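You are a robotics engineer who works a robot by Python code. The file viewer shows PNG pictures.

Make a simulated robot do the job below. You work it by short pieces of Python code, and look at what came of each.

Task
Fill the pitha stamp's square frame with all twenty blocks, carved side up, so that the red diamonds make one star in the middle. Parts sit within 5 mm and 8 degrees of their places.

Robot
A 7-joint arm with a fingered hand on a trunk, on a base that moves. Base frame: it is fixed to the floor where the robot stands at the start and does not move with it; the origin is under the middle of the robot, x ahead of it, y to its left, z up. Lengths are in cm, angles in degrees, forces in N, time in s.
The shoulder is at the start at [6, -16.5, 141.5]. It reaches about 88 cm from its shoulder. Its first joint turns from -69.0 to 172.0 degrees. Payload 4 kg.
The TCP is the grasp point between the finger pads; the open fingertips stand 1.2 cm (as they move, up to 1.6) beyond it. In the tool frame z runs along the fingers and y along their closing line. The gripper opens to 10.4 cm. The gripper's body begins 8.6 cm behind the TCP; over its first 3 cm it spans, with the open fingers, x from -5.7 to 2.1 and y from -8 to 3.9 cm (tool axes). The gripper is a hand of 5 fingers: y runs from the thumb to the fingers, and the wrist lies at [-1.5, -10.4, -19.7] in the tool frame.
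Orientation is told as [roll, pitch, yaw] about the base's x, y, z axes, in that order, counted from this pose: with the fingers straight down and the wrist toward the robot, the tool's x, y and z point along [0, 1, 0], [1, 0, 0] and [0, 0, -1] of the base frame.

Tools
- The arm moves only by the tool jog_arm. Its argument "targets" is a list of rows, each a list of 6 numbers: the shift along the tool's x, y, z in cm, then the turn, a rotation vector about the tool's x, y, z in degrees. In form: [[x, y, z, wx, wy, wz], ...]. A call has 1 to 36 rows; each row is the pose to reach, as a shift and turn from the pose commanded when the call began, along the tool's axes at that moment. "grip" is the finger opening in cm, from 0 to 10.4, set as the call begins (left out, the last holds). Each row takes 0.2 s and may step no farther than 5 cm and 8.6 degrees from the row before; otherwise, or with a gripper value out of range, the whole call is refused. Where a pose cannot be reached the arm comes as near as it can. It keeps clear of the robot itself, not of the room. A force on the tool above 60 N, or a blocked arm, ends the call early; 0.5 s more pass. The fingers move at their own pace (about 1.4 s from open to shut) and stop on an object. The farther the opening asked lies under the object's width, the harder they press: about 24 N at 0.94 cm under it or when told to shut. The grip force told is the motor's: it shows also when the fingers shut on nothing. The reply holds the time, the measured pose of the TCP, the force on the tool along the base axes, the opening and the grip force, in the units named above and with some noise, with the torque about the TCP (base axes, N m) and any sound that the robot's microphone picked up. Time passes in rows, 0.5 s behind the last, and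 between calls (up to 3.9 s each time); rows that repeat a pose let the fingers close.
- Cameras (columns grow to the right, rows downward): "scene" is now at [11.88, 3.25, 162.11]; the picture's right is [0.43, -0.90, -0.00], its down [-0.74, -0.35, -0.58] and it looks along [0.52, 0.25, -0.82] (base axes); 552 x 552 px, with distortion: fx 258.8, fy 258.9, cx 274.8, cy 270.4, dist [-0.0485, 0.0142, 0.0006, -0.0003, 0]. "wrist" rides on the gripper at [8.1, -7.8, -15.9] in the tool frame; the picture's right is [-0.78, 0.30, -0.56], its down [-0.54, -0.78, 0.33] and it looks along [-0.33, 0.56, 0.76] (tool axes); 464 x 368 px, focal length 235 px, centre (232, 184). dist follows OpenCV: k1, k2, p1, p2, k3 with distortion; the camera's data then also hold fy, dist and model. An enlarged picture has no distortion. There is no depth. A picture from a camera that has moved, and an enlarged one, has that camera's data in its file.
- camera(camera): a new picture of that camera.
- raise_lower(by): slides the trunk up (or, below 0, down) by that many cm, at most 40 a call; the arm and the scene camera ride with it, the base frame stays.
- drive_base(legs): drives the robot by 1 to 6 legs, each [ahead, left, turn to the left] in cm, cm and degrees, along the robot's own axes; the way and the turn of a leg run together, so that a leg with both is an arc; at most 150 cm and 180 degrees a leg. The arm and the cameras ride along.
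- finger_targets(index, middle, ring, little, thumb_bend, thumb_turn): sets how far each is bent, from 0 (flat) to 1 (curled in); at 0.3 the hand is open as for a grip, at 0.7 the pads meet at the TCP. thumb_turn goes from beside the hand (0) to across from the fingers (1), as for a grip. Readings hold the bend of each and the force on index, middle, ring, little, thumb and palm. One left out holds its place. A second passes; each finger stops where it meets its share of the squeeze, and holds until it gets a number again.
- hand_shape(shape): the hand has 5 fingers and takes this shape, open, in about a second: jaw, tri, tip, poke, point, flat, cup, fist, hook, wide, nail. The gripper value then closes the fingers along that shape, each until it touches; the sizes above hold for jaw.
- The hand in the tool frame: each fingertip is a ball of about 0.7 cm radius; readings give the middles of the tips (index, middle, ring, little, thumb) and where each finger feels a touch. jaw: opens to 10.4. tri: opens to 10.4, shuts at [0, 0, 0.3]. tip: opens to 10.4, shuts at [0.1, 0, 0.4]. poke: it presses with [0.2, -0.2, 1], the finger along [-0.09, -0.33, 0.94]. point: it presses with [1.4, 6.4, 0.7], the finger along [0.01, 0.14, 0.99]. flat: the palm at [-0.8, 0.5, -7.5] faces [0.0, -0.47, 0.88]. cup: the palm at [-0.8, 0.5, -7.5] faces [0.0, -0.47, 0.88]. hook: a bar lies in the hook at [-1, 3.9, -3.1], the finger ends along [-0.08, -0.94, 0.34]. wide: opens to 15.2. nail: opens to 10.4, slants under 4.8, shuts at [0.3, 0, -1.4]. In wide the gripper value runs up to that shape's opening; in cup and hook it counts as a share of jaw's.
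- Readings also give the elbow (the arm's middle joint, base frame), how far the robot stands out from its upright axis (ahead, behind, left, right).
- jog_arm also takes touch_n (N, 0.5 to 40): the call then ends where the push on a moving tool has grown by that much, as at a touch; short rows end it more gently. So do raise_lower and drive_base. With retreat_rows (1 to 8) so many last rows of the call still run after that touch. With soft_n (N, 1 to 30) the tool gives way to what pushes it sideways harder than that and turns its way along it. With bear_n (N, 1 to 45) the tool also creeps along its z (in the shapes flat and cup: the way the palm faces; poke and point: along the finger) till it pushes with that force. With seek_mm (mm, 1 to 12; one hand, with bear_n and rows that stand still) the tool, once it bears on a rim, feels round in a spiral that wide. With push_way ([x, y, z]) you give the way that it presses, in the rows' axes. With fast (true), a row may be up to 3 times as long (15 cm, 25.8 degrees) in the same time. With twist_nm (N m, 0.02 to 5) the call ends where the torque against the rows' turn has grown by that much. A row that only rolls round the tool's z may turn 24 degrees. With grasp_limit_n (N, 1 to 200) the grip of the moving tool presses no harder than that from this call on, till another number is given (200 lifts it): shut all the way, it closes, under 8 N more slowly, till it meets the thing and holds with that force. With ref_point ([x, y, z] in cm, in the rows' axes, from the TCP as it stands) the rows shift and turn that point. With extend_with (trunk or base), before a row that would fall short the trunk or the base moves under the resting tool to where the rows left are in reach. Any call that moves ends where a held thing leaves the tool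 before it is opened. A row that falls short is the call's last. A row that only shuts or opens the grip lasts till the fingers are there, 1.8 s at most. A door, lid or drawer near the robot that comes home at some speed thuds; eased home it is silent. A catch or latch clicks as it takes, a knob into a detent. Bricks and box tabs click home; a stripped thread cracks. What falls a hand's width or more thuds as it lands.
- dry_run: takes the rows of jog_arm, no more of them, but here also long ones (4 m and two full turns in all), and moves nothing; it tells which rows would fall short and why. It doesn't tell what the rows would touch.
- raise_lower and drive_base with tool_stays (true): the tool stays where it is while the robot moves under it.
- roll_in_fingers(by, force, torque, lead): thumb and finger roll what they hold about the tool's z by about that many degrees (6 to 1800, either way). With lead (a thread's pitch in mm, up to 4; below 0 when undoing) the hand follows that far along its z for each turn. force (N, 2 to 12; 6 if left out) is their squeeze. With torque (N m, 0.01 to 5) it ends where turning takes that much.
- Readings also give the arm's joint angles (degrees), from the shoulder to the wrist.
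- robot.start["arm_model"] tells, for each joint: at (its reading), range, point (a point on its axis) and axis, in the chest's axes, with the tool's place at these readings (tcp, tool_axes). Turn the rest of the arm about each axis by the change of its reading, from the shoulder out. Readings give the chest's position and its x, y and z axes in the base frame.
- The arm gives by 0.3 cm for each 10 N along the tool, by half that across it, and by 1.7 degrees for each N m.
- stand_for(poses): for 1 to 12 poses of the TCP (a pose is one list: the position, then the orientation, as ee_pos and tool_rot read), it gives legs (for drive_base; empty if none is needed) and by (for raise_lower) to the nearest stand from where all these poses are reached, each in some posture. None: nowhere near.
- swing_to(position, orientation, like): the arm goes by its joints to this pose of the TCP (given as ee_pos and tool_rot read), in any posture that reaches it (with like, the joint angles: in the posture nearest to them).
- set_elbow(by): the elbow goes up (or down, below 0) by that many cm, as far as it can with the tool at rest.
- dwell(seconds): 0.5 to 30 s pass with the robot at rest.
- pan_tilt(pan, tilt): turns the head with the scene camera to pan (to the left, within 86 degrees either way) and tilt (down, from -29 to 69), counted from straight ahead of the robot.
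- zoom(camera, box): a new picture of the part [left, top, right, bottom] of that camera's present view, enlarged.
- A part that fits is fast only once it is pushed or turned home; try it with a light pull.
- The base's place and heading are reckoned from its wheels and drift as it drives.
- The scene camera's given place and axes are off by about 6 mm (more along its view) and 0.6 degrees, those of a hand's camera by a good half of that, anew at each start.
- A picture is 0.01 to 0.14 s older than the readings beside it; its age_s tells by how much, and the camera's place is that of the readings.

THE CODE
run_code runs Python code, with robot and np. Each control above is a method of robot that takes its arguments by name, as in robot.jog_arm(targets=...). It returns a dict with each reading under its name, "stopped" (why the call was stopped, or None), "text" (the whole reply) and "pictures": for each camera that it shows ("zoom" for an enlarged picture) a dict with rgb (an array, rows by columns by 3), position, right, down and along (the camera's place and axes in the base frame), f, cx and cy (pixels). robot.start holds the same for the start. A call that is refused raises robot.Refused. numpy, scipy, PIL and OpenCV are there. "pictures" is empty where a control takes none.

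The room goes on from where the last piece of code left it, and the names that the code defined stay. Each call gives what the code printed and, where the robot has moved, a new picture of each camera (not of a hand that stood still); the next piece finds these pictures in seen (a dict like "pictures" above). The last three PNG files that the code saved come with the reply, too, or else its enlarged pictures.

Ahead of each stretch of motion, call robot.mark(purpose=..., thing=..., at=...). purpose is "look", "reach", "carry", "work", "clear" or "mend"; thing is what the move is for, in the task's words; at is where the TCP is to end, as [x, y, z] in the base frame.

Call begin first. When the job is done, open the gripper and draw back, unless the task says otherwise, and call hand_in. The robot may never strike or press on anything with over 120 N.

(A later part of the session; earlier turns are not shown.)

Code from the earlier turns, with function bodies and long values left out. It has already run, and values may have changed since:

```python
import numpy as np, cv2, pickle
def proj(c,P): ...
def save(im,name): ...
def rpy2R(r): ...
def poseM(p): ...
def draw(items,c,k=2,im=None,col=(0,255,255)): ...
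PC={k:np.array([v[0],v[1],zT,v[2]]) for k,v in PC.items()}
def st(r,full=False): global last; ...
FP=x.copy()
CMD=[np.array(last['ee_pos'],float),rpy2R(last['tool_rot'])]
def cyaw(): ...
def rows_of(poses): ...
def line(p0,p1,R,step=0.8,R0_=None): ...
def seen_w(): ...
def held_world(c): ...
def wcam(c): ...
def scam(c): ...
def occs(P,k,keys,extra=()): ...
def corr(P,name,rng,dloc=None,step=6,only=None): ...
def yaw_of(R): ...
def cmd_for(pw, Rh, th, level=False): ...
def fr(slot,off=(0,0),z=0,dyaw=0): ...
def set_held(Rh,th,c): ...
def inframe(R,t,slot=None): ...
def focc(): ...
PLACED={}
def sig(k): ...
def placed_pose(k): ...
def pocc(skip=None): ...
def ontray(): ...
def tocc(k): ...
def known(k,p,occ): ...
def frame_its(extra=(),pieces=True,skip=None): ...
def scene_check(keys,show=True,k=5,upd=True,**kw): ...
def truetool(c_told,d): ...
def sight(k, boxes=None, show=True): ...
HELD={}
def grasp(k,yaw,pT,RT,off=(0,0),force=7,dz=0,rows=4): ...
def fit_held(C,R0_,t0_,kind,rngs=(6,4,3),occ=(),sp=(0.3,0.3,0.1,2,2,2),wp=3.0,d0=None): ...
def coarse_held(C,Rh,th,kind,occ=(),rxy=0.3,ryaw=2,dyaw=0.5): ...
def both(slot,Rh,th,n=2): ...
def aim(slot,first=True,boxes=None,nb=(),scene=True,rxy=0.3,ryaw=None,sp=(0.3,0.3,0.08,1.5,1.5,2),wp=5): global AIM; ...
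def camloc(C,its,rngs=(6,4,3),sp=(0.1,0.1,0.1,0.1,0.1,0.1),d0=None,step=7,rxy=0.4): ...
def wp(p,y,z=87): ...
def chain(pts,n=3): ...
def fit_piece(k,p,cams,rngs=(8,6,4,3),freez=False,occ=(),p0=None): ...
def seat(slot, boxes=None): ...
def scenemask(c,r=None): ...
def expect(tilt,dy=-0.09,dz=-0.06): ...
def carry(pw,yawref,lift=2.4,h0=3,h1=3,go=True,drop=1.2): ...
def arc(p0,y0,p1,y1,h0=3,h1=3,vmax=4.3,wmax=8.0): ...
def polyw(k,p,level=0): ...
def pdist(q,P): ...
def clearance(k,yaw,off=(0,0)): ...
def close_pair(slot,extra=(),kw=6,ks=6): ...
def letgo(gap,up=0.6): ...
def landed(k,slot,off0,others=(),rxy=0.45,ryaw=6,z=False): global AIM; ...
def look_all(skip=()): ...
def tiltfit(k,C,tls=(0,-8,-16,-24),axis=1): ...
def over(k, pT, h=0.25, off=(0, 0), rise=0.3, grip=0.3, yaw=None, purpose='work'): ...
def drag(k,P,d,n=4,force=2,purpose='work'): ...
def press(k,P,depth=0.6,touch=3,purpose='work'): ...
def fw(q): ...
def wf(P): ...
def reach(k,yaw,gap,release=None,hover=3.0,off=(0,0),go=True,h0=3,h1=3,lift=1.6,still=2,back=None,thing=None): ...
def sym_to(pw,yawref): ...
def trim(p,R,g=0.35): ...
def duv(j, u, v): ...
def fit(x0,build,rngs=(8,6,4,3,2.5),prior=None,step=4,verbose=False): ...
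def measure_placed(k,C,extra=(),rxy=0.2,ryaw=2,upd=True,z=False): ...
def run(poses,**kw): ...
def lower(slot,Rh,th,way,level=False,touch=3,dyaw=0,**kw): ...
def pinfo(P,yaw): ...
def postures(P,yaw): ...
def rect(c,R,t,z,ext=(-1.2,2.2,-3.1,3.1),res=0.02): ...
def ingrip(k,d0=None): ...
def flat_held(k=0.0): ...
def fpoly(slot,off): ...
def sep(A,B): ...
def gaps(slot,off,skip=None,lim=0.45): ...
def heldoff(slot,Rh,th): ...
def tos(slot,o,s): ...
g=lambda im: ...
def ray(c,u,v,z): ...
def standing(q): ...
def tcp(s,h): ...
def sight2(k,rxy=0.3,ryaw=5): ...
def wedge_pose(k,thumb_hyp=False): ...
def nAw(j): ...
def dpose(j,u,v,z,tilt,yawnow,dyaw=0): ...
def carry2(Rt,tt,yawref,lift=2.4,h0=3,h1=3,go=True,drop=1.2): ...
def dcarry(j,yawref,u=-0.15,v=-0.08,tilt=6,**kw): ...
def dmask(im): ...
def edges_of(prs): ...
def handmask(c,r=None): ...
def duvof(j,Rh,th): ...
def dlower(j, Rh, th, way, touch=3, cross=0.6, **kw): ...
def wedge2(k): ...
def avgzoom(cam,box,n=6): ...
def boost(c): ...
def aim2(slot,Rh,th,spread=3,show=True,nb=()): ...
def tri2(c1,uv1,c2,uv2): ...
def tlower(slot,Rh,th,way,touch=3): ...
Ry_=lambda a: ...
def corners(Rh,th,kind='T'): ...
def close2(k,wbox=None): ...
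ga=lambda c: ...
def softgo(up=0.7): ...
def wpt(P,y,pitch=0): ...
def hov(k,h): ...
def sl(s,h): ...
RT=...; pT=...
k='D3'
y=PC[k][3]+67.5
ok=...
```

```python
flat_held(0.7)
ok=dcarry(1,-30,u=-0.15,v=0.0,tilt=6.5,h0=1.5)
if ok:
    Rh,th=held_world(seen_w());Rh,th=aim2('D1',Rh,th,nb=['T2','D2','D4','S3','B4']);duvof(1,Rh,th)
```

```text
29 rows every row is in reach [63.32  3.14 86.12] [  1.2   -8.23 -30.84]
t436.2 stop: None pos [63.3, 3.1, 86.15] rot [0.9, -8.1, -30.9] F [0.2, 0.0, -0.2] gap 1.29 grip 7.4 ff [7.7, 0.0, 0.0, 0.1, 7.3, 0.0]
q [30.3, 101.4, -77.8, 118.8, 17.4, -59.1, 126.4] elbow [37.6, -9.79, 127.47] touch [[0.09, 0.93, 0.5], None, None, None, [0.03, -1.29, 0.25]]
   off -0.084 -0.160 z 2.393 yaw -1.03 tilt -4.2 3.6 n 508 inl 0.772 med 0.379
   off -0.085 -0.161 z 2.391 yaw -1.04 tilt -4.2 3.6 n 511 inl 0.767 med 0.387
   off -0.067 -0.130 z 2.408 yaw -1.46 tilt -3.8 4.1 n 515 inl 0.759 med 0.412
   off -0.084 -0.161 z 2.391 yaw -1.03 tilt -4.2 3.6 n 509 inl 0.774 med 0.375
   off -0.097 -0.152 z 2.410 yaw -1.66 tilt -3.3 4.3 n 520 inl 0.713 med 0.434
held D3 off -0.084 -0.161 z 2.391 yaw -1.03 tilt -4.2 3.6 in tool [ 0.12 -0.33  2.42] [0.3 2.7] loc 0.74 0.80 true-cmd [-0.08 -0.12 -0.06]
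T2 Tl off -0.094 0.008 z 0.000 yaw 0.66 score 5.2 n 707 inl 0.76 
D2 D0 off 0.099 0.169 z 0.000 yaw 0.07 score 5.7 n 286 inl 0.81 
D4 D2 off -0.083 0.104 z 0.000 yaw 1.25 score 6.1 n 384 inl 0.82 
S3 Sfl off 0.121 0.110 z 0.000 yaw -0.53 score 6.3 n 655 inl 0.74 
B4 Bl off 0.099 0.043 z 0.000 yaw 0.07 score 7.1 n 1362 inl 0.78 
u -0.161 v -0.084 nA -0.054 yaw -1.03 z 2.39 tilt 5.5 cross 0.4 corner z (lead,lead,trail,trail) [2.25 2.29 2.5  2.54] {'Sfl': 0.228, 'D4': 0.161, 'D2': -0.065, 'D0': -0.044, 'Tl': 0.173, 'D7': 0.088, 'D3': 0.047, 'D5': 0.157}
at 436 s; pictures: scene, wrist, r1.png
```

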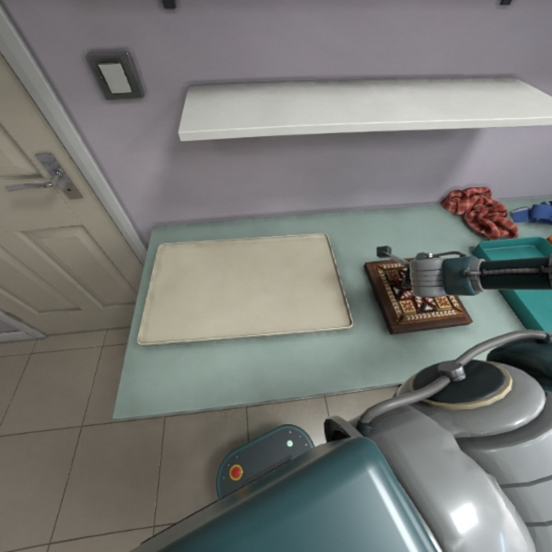

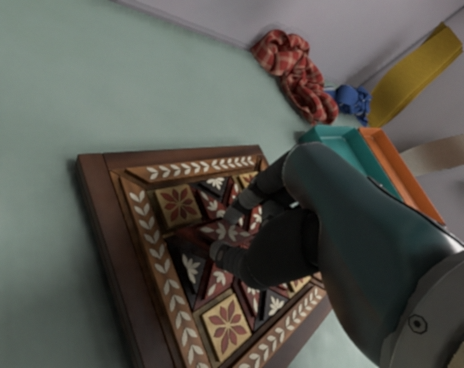

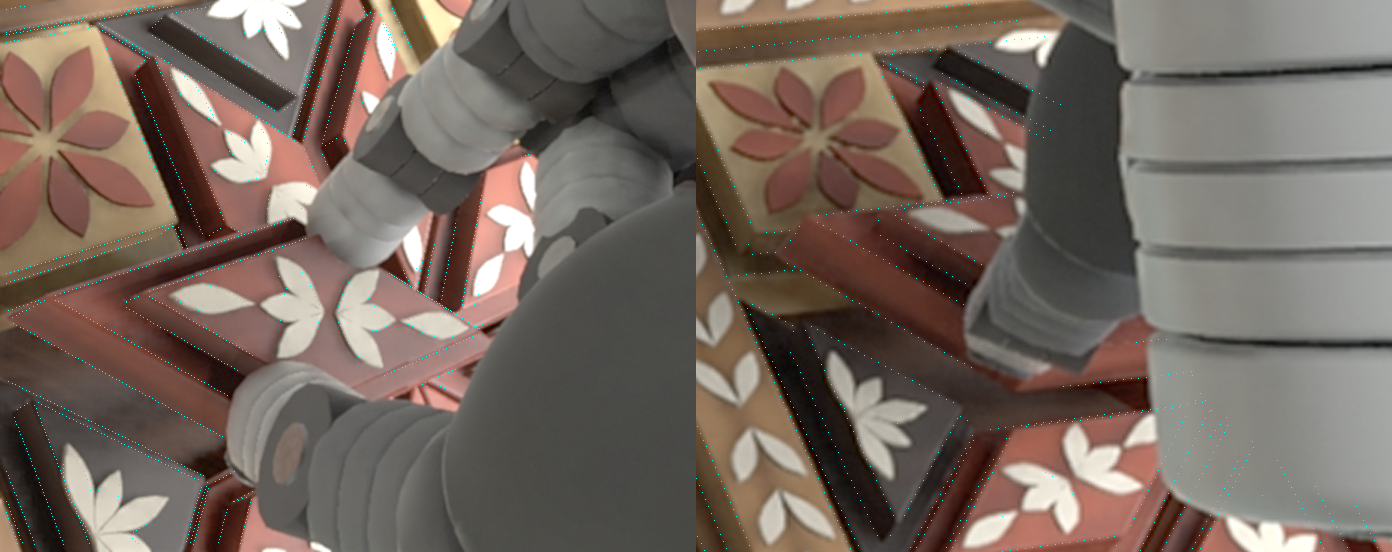

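```python
PLACED['D2']['off']=np.array([0.076,0.2,-0.1]);PLACED['S3']['off']=np.array([0.087,0.117,-0.1])
for uv_ in [(-0.14,0.0),(0.0,-0.06),(0.07,-0.11)]: print(uv_,gaps('D1',np.r_[duv(1,*uv_),0.4],lim=0.3))
_dpose=dpose
def dpose(j,u,v,z,tilt,yawnow,dyaw=0): return _dpose(j,u,v,z,tilt,yawnow,0.4)
r=dlower(1,Rh,th,[(-0.15,-0.03,2.15,6),(-0.14,0.0,1.9,6.5),(-0.14,0.0,1.7,6.5)],cross=0.6)
Rh,th=aim2('D1',Rh,th,nb=['T2','D4']);duvof(1,Rh,th)
```

```text
(-0.14, 0.0) {'Bl': 0.296, 'Sfl': 0.151, 'D4': 0.208, 'D2': 0.099, 'D0': -0.145, 'D6': 0.192, 'Tl': 0.229, 'D7': -0.038, 'D3': 0.157, 'D5': 0.077}
(0.0, -0.06) {'Bl': 0.156, 'Sfl': 0.21, 'D4': 0.285, 'D2': 0.04, 'D0': -0.004, 'Tl': 0.088, 'D7': 0.103, 'D3': 0.214, 'D5': 0.165}
(0.07, -0.11) {'Bl': 0.086, 'Sfl': 0.26, 'D2': -0.009, 'D0': 0.081, 'Tl': 0.004, 'D7': 0.188, 'D3': 0.228, 'D5': 0.25}
t437.2 stop: None pos [63.36, 3.24, 85.29] rot [0.9, -8.9, -29.4] F [-1.3, 0.2, -0.5] gap 1.29 grip 7.3 ff [7.7, 0.0, 0.1, 0.0, 7.3, 0.1]
   off 0.004 0.081 z 1.781 yaw -0.09 tilt -4.7 4.4 n 514 inl 0.710 med 0.468
   off -0.015 0.017 z 1.726 yaw 0.29 tilt -4.8 4.0 n 502 inl 0.731 med 0.403
   off 0.121 -0.104 z 1.667 yaw 0.09 tilt -7.6 6.0 n 478 inl 0.669 med 0.522
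   off -0.015 0.015 z 1.725 yaw 0.28 tilt -4.8 4.0 n 502 inl 0.737 med 0.405
   off 0.006 0.082 z 1.780 yaw -0.08 tilt -4.7 4.4 n 511 inl 0.714 med 0.467
held D3 off -0.015 0.015 z 1.725 yaw 0.28 tilt -4.8 4.0 in tool [ 0.12 -0.34  2.41] [0.5 2.8] loc 0.78 0.80 true-cmd [-0.13 -0.01 -0.05]
T2 Tl off -0.091 0.008 z 0.000 yaw 0.87 score 4.9 n 758 inl 0.81 
D4 D2 off -0.088 0.100 z 0.000 yaw 1.27 score 6.1 n 310 inl 0.80 
u 0.015 v -0.015 nA 0.021 yaw 0.28 z 1.72 tilt 6.2 cross 0.5 corner z (lead,lead,trail,trail) [1.6  1.56 1.89 1.85] {'Bl': 0.143, 'Sfl': 0.166, 'D2': 0.082, 'D0': -0.019, 'Tl': 0.102, 'D7': 0.089, 'D3': 0.253, 'D5': 0.151}
at 437 s; pictures: scene, wrist, r1.png
```

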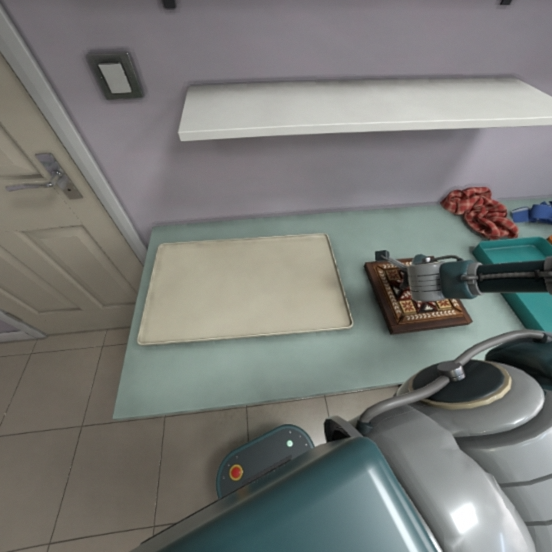

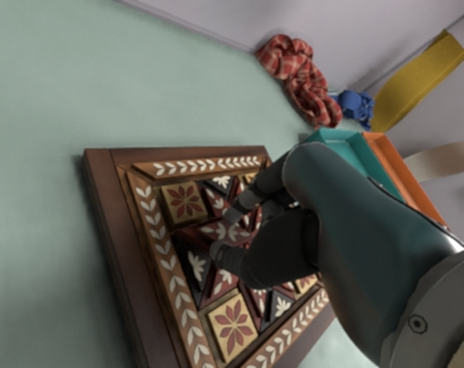

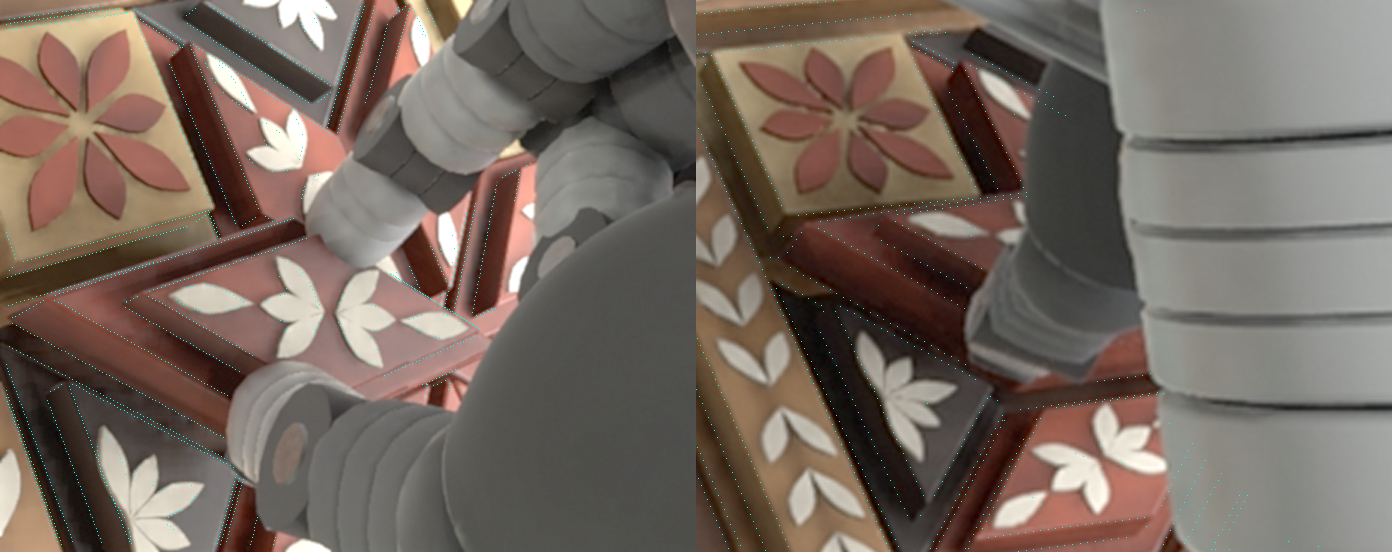

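```python
way=[(-0.05,-0.01,1.6,6.3),(-0.05,-0.01,1.5,6.3),(-0.04,-0.02,1.42,6.3),(0.06,-0.1,1.4,6),(0.065,-0.11,1.35,4.8),(0.065,-0.11,1.3,3.5),(0.06,-0.11,1.25,2.2),(0.06,-0.1,1.2,0.9),(0.055,-0.1,1.16,-0.5)]
r=dlower(1,Rh,th,way,cross=0.5)
Rh,th=aim2('D1',Rh,th,nb=['T2','D4']);duvof(1,Rh,th);print(last['touch'])
```

```text
t439.5 stop: None pos [63.55, 3.02, 84.76] rot [0.7, -2.5, -29.4] F [0.0, 0.0, -0.3] gap 1.29 grip 7.2 ff [7.5, 0.0, 0.1, 0.0, 7.3, 0.0]
   off -0.011 0.018 z 1.219 yaw 0.14 tilt -0.0 -0.1 n 549 inl 0.758 med 0.367
   off -0.092 0.083 z 1.265 yaw -0.13 tilt 2.7 -0.5 n 461 inl 0.738 med 0.500
   off -0.011 0.019 z 1.220 yaw 0.14 tilt 0.0 -0.1 n 547 inl 0.755 med 0.374
   off -0.016 0.013 z 1.220 yaw 0.07 tilt 0.2 0.1 n 529 inl 0.741 med 0.379
   off -0.011 0.019 z 1.220 yaw 0.14 tilt -0.0 -0.1 n 550 inl 0.755 med 0.365
held D3 off -0.011 0.018 z 1.219 yaw 0.14 tilt -0.0 -0.1 in tool [ 0.15 -0.35  2.36] [0.6 2.6] loc 0.73 0.81 true-cmd [-0.05 -0.05 -0.02]
T2 Tl off -0.089 0.006 z 0.000 yaw 0.77 score 5.7 n 787 inl 0.79 
D4 D2 off -0.087 0.100 z 0.000 yaw 1.11 score 6.9 n 362 inl 0.86 
u 0.018 v -0.011 nA 0.021 yaw 0.14 z 1.22 tilt -0.1 cross 0.1 corner z (lead,lead,trail,trail) [1.22 1.22 1.22 1.21] {'Bl': 0.144, 'Sfl': 0.163, 'D2': 0.087, 'D0': -0.011, 'Tl': 0.1, 'D7': 0.097, 'D3': 0.254, 'D5': 0.16}
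[[0.05, 0.89, 0.46], None, None, None, [0.08, -1.32, 0.3]]
at 440 s; pictures: scene, wrist, r1.png
```

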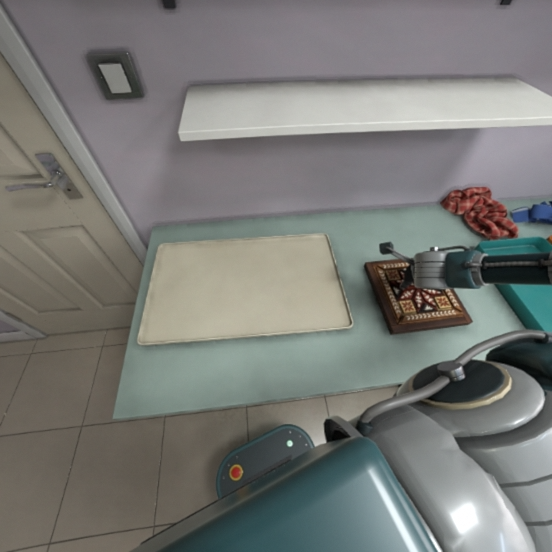

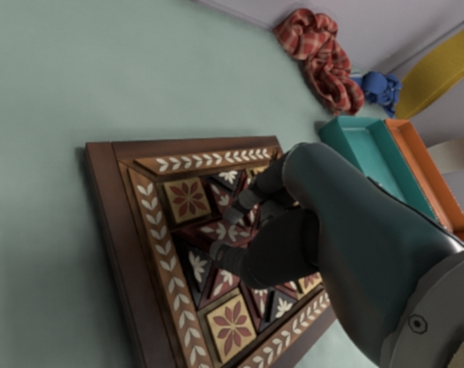

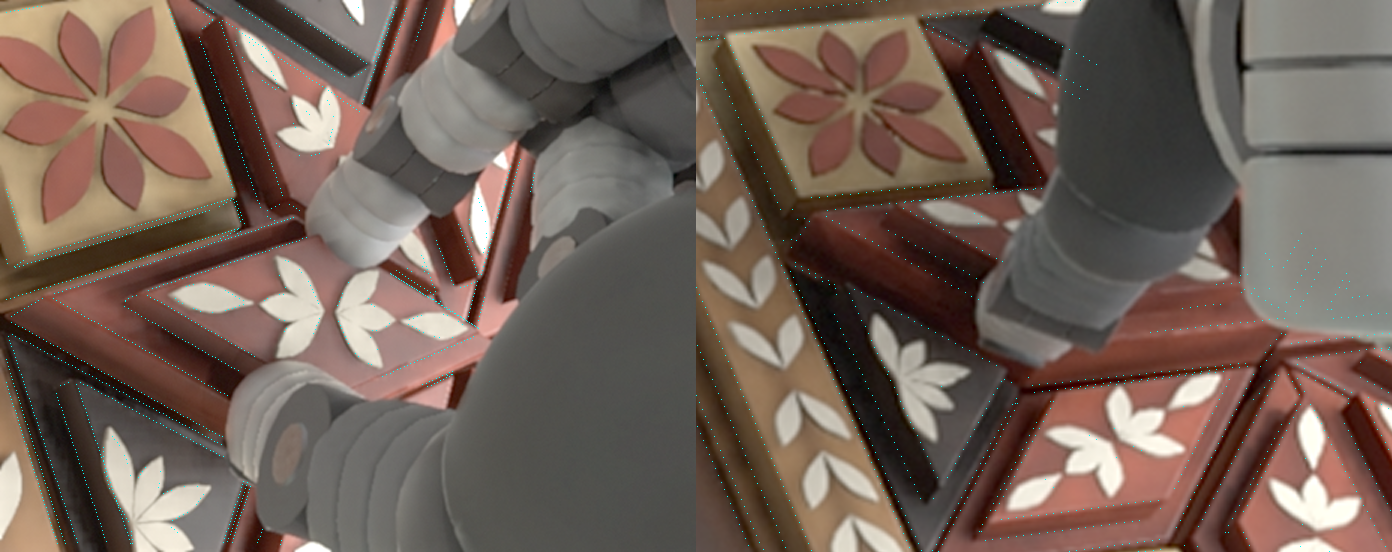

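```python
r=dlower(1,Rh,th,[(0.08,-0.11,1.17,-0.1)],cross=0.0,touch=2.5)
r=softgo()
pT,RT=landed('D3','D1',duv(1,0.04,-0.06),others=['D4','D2','T2','S3'],z=True)
print(gaps('D1',PLACED['D3']['off'],skip='D3',lim=0.3))
```

```text
t440.0 stop: None pos [63.5, 2.97, 84.7] rot [0.7, -2.5, -28.9] F [-1.3, -0.4, 0.1] gap 1.29 grip 7.4 ff [7.6, 0.0, 0.0, 0.0, 7.3, 0.0]
t441.3 stop: None pos [63.49, 2.95, 84.72] rot [0.7, -2.5, -28.9] F [0.4, 0.8, -0.2] gap 2.48 grip 0.1 ff [0.1, 0.0, 0.0, 0.0, 0.0, 0.1]
[0.3, 1.85, 0.58] [0.11, -2.0, 0.3] [0.64, 1.0, 1.0, 1.0, 0.63, 1.0] [0.6, 1.0, 1.0, 1.0, 0.61, 1.0]
t442.0 stop: None pos [63.49, 3.11, 85.37] rot [0.7, -2.5, -28.9] F [-0.6, 0.4, 0.1] gap 2.77 grip 0.1 ff [0.0, 0.0, 0.0, 0.0, 0.1, 0.0]
D3 D1 off 0.051 -0.027 z -0.023 yaw 0.06 score 7.4 n 417 inl 0.87 
D4 D2 off -0.088 0.101 z 0.000 yaw 1.10 score 6.6 n 449 inl 0.81 
D2 D0 off 0.125 0.103 z 0.000 yaw 0.64 score 6.3 n 621 inl 0.89 
T2 Tl off -0.124 0.018 z 0.000 yaw 0.75 score 6.1 n 849 inl 0.79 
S3 Sfl off 0.100 0.108 z 0.000 yaw 0.19 score 6.3 n 783 inl 0.85 
true-cmd [-0.04 -0.01 -0.07] inl 0.72 0.82
{'Bl': 0.191, 'Sfl': 0.116, 'D4': 0.265, 'D2': 0.146, 'D0': 0.026, 'D6': 0.256, 'Tl': 0.209, 'D7': 0.025, 'D3': 0.264, 'D5': 0.109}
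at 442 s; pictures: scene, wrist, r1.png
```

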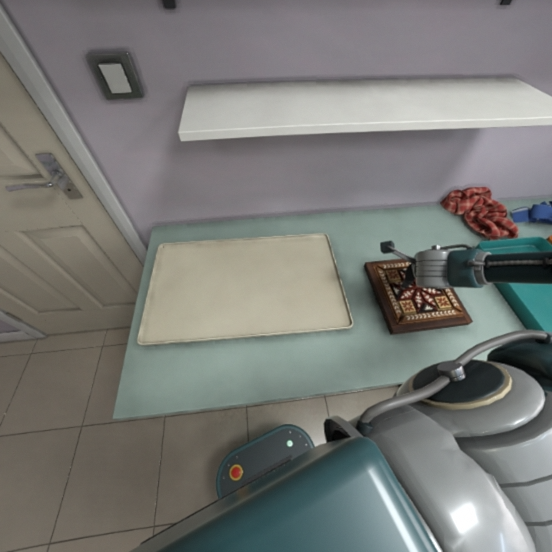

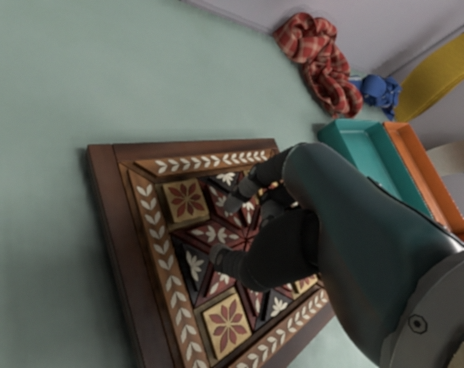

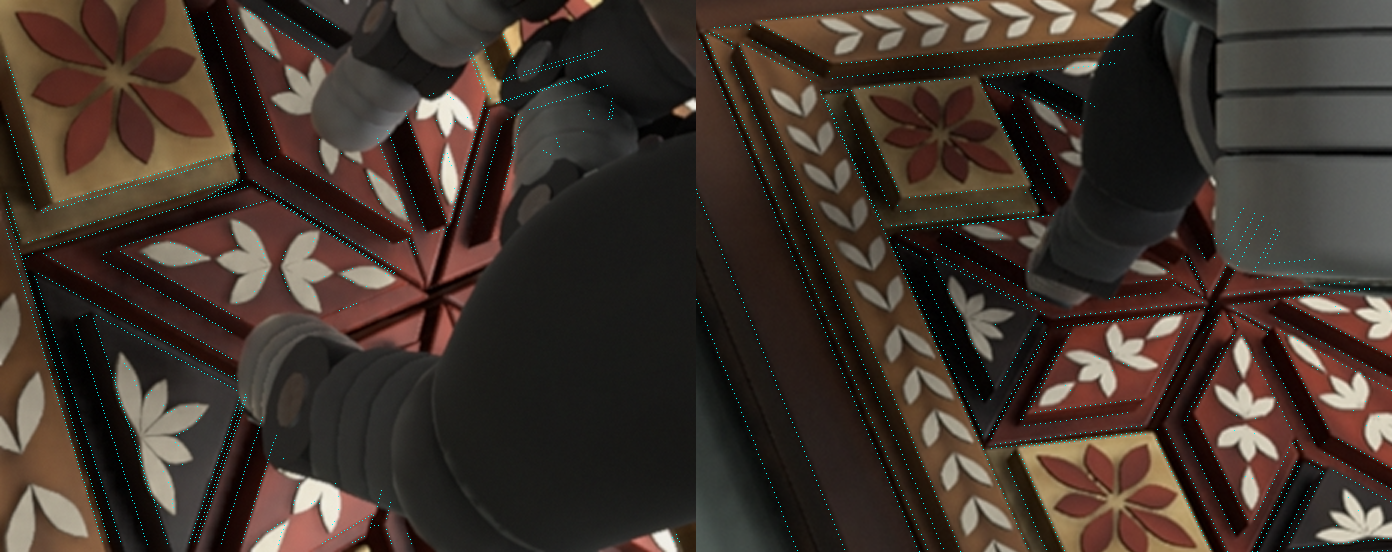

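```python
p0=CMD[0].copy();y0=cyaw();p1=np.array([55.0,-13.0,98.0])
ps=line(p0,p0+[0,0,2.0],rpy2R([0,0,y0]),1.0,CMD[1])+arc(p0+[0,0,2.0],y0,p1,y0,3,0,vmax=3.5)
r=robot.dry_run(targets=rows_of(ps));print(len(ps),r['text'].split('\n')[0])
if 'every row' in r['text']:
    robot.mark(purpose='clear',thing='red diamond',at=p1.tolist());r=run(ps,grip=10.4);print(last['joint angles'],last['elbow'])
    sc0=robot.camera(camera='scene')['pictures']['scene'];uv=proj(sc0,FP[:3]+[0,0,1])[0]
    z=robot.zoom(camera='scene',box=[uv[0]-56,uv[1]-56,uv[0]+56,uv[1]+56])['pictures']['zoom'];save(cv2.resize(g(z['rgb']),None,fx=2,fy=2,interpolation=cv2.INTER_CUBIC),'r1.png')
```

```text
11 every row is in reach
t445.2 stop: None pos [54.94, -13.19, 98.06] rot [-0.1, -0.3, -28.9] F [-0.5, -0.3, 0.0] gap 10.18 grip 0.1 ff [0.1, 0.0, 0.0, 0.1, 0.0, 0.0]
[30.4, 135.9, -88.6, 117.2, 36.7, -17.4, 105.2] [25.17, -7.07, 143.1]
at 445 s; pictures: scene, wrist, r1.png
```

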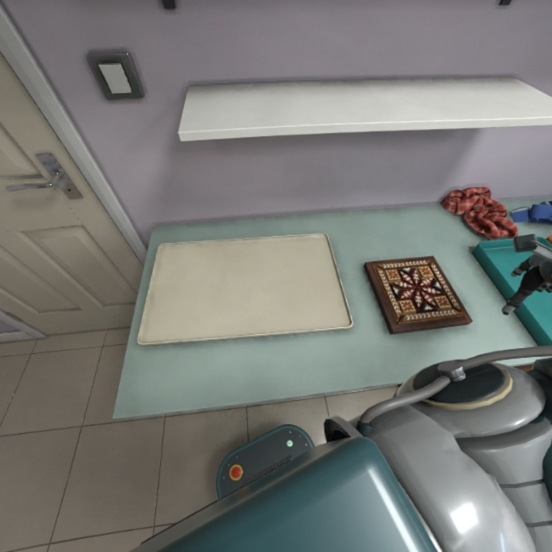

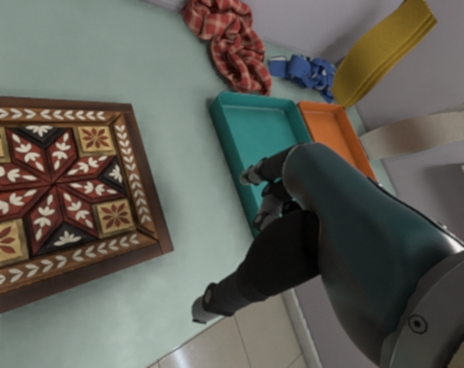

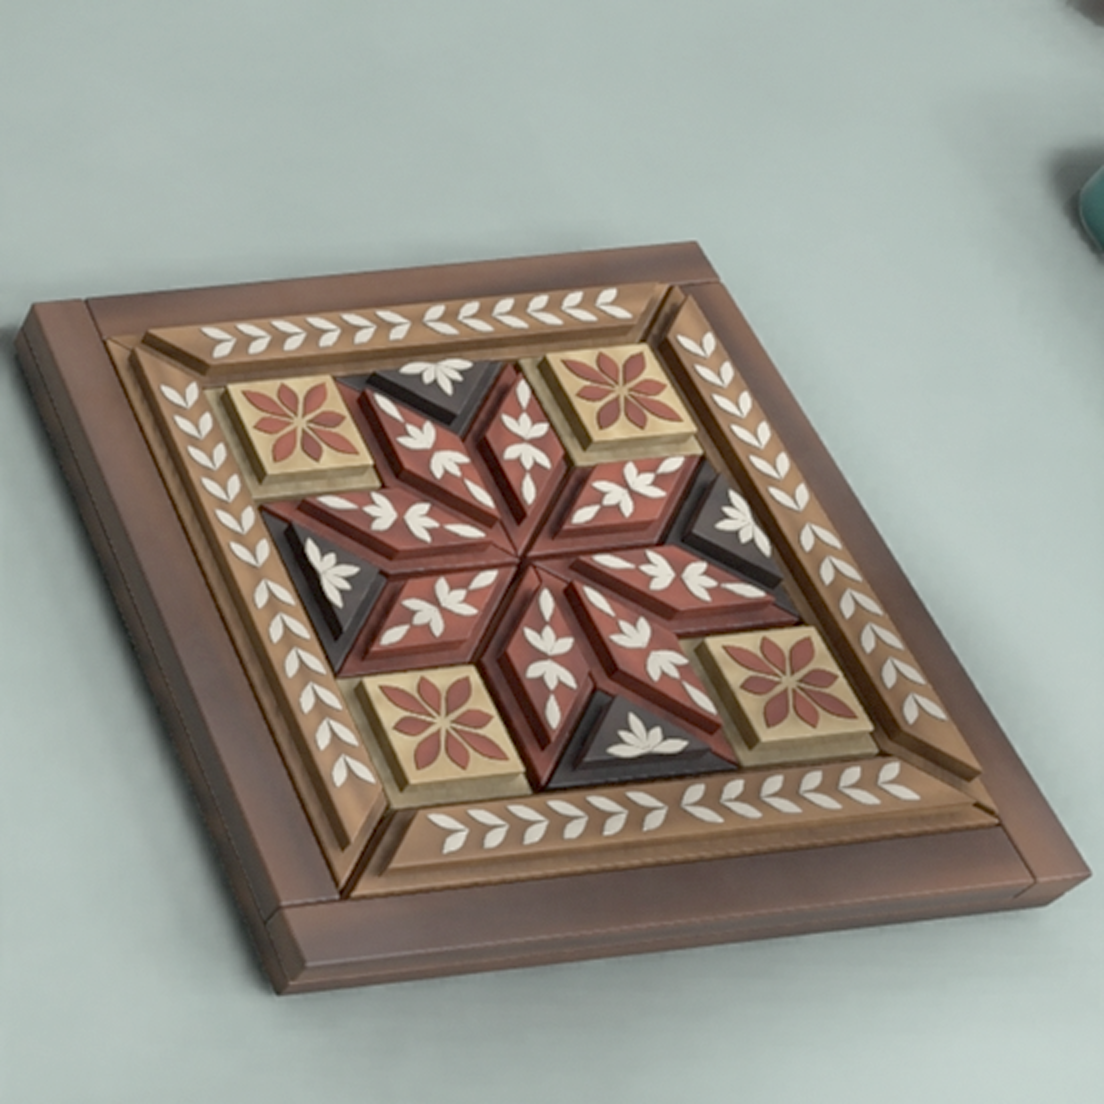

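```python
sc0=robot.camera(camera='scene')['pictures']['scene'];uv=proj(sc0,FP[:3]+[0,0,1])[0]
cS=[scam(avgzoom('scene',[uv[0]+a-46,uv[1]-46,uv[0]+a+46,uv[1]+46],4)) for a in (-8,8)]
cW=[wcam(handmask(avgzoom('wrist',b,3))) for b in ([0,90,150,209],[0,185,150,304],[40,100,230,251])]
CS,ds,is_=camloc(cS,frame_its(pieces=False),rngs=(4,3),sp=(0.05,)*6,step=4);CW,d,i=camloc(cW,frame_its(),rngs=(9,6,4,3));print(ds.round(2),is_['inl'],d.round(2),i['inl'])
CA=[boost(dict(c)) for c in CS+CW[:2]];worst=[0,0]
for k in sorted(PLACED):
    o=measure_placed(k,CA,rxy=0.12,ryaw=1 if k[0]=='B' else 2)
    oc=pocc(k)+focc();x,ii=fit_piece(k,placed_pose(k),CA,rngs=(4,3,2.5),occ=oc,freez=True)
    o=PLACED[k]['off'];print('      dist %.1f mm  height %.1f mm'%(10*np.hypot(*o[:2]),10*(x[2]-FP[2])));worst=[max(worst[0],np.hypot(*o[:2])),max(worst[1],abs(o[2]))]
print(len(PLACED),'blocks; worst',worst, sorted(e['slot'] for e in PLACED.values()))
its=frame_its();save(draw([(CS[0],)+it for it in its],CS[0],k=2,im=cv2.resize(g(CS[0]['rgb']),None,fx=2,fy=2,interpolation=cv2.INTER_CUBIC)),'r1.png')
```

```text
[ 0.04 -0.01 -0.05 -0.02  0.   -0.01] 0.8456568557071069 [-0.12  0.04  0.03  0.01  0.05 -0.04] 0.7897267759562842
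B1 Bn off -0.058 -0.018 z 0.000 yaw -0.04 score 7.1 n 1499 inl 0.73 
      dist 0.6 mm  height 0.0 mm
B2 Bf off 0.044 0.039 z 0.000 yaw 0.01 score 7.6 n 885 inl 0.89 
      dist 0.6 mm  height 0.1 mm
B3 Br off 0.100 -0.041 z 0.000 yaw -0.04 score 7.5 n 987 inl 0.83 
      dist 1.1 mm  height -0.0 mm
B4 Bl off 0.109 0.058 z 0.000 yaw -0.04 score 7.7 n 615 inl 0.95 
      dist 1.2 mm  height 3.7 mm
D1 D4 off -0.058 -0.192 z 0.000 yaw -0.09 score 7.6 n 534 inl 0.87 
      dist 2.0 mm  height -0.1 mm
D2 D0 off 0.130 0.102 z 0.000 yaw 0.24 score 7.8 n 394 inl 0.89 
      dist 1.7 mm  height -0.1 mm
D3 D1 off 0.029 -0.005 z 0.000 yaw 0.16 score 7.1 n 459 inl 0.87 
      dist 0.3 mm  height 0.2 mm
D4 D2 off -0.109 0.138 z 0.000 yaw 0.84 score 7.5 n 616 inl 0.89 
      dist 1.8 mm  height 0.3 mm
D5 D6 off 0.177 -0.095 z 0.000 yaw 0.14 score 7.5 n 467 inl 0.90 
      dist 2.0 mm  height -0.0 mm
D6 D7 off 0.106 0.102 z 0.000 yaw 0.05 score 7.6 n 396 inl 0.94 
      dist 1.5 mm  height -0.2 mm
D7 D3 off 0.016 -0.200 z 0.000 yaw -0.09 score 7.5 n 524 inl 0.86 
      dist 2.0 mm  height -0.3 mm
D8 D5 off 0.080 -0.105 z 0.000 yaw 0.67 score 7.5 n 637 inl 0.95 
      dist 1.3 mm  height 0.3 mm
S1 Sfr off 0.114 -0.104 z 0.000 yaw 0.03 score 7.6 n 437 inl 0.93 
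      dist 1.5 mm  height 0.3 mm
S2 Snr off -0.031 -0.112 z 0.000 yaw 0.04 score 7.6 n 551 inl 0.91 
      dist 1.2 mm  height 0.1 mm
S3 Sfl off 0.103 0.114 z 0.000 yaw -0.07 score 7.4 n 292 inl 0.96 
      dist 1.5 mm  height -0.1 mm
S4 Snl off -0.124 0.109 z 0.000 yaw -0.04 score 7.5 n 455 inl 0.87 
      dist 1.6 mm  height 0.1 mm
T1 Tr off 0.096 -0.133 z 0.000 yaw 0.17 score 7.4 n 319 inl 0.79 
      dist 1.6 mm  height 0.0 mm
T2 Tl off -0.087 0.020 z 0.000 yaw 0.74 score 7.4 n 197 inl 0.97 
      dist 0.9 mm  height -0.6 mm
T3 Tf off 0.104 0.162 z 0.000 yaw -0.14 score 7.5 n 350 inl 0.80 
      dist 1.9 mm  height 0.2 mm
T4 Tn off -0.033 -0.153 z 0.000 yaw -0.25 score 7.0 n 472 inl 0.84 
      dist 1.6 mm  height 0.3 mm
20 blocks; worst [np.float64(0.20129379275799697), np.float64(0.8353282759656224)] ['Bf', 'Bl', 'Bn', 'Br', 'D0', 'D1', 'D2', 'D3', 'D4', 'D5', 'D6', 'D7', 'Sfl', 'Sfr', 'Snl', 'Snr', 'Tf', 'Tl', 'Tn', 'Tr']
at 445 s; pictures: r1.png
```

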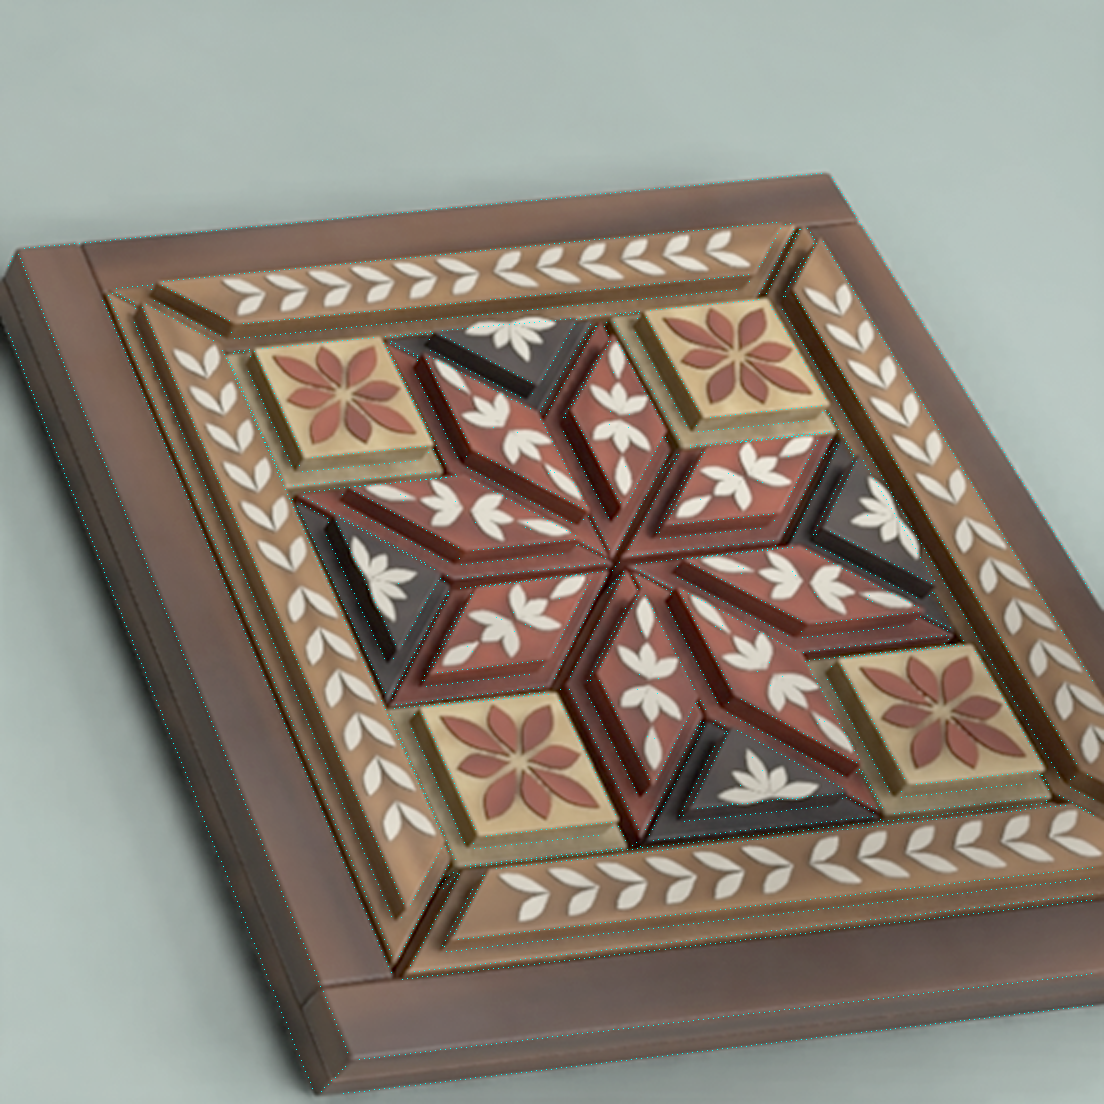

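```python
k='B4';oc=pocc(k)+focc()
x,ii=fit_piece(k,placed_pose(k),list(AIM['CC'][1:])+CA[:2],rngs=(4,3,2.5),occ=oc,freez=True);print(inframe(*poseM(x),'Bl'),ii)
```

```text
off 0.125 0.007 z -0.084 yaw 0.07 tilt 0.0 0.0 {'n': 1736, 'med': 0.4851471523464822, 'inl': 0.8012672811059908}
at 445 s; pictures: none, as the robot has not moved
```

Request:
hand_in()

```text
Handed in.
```

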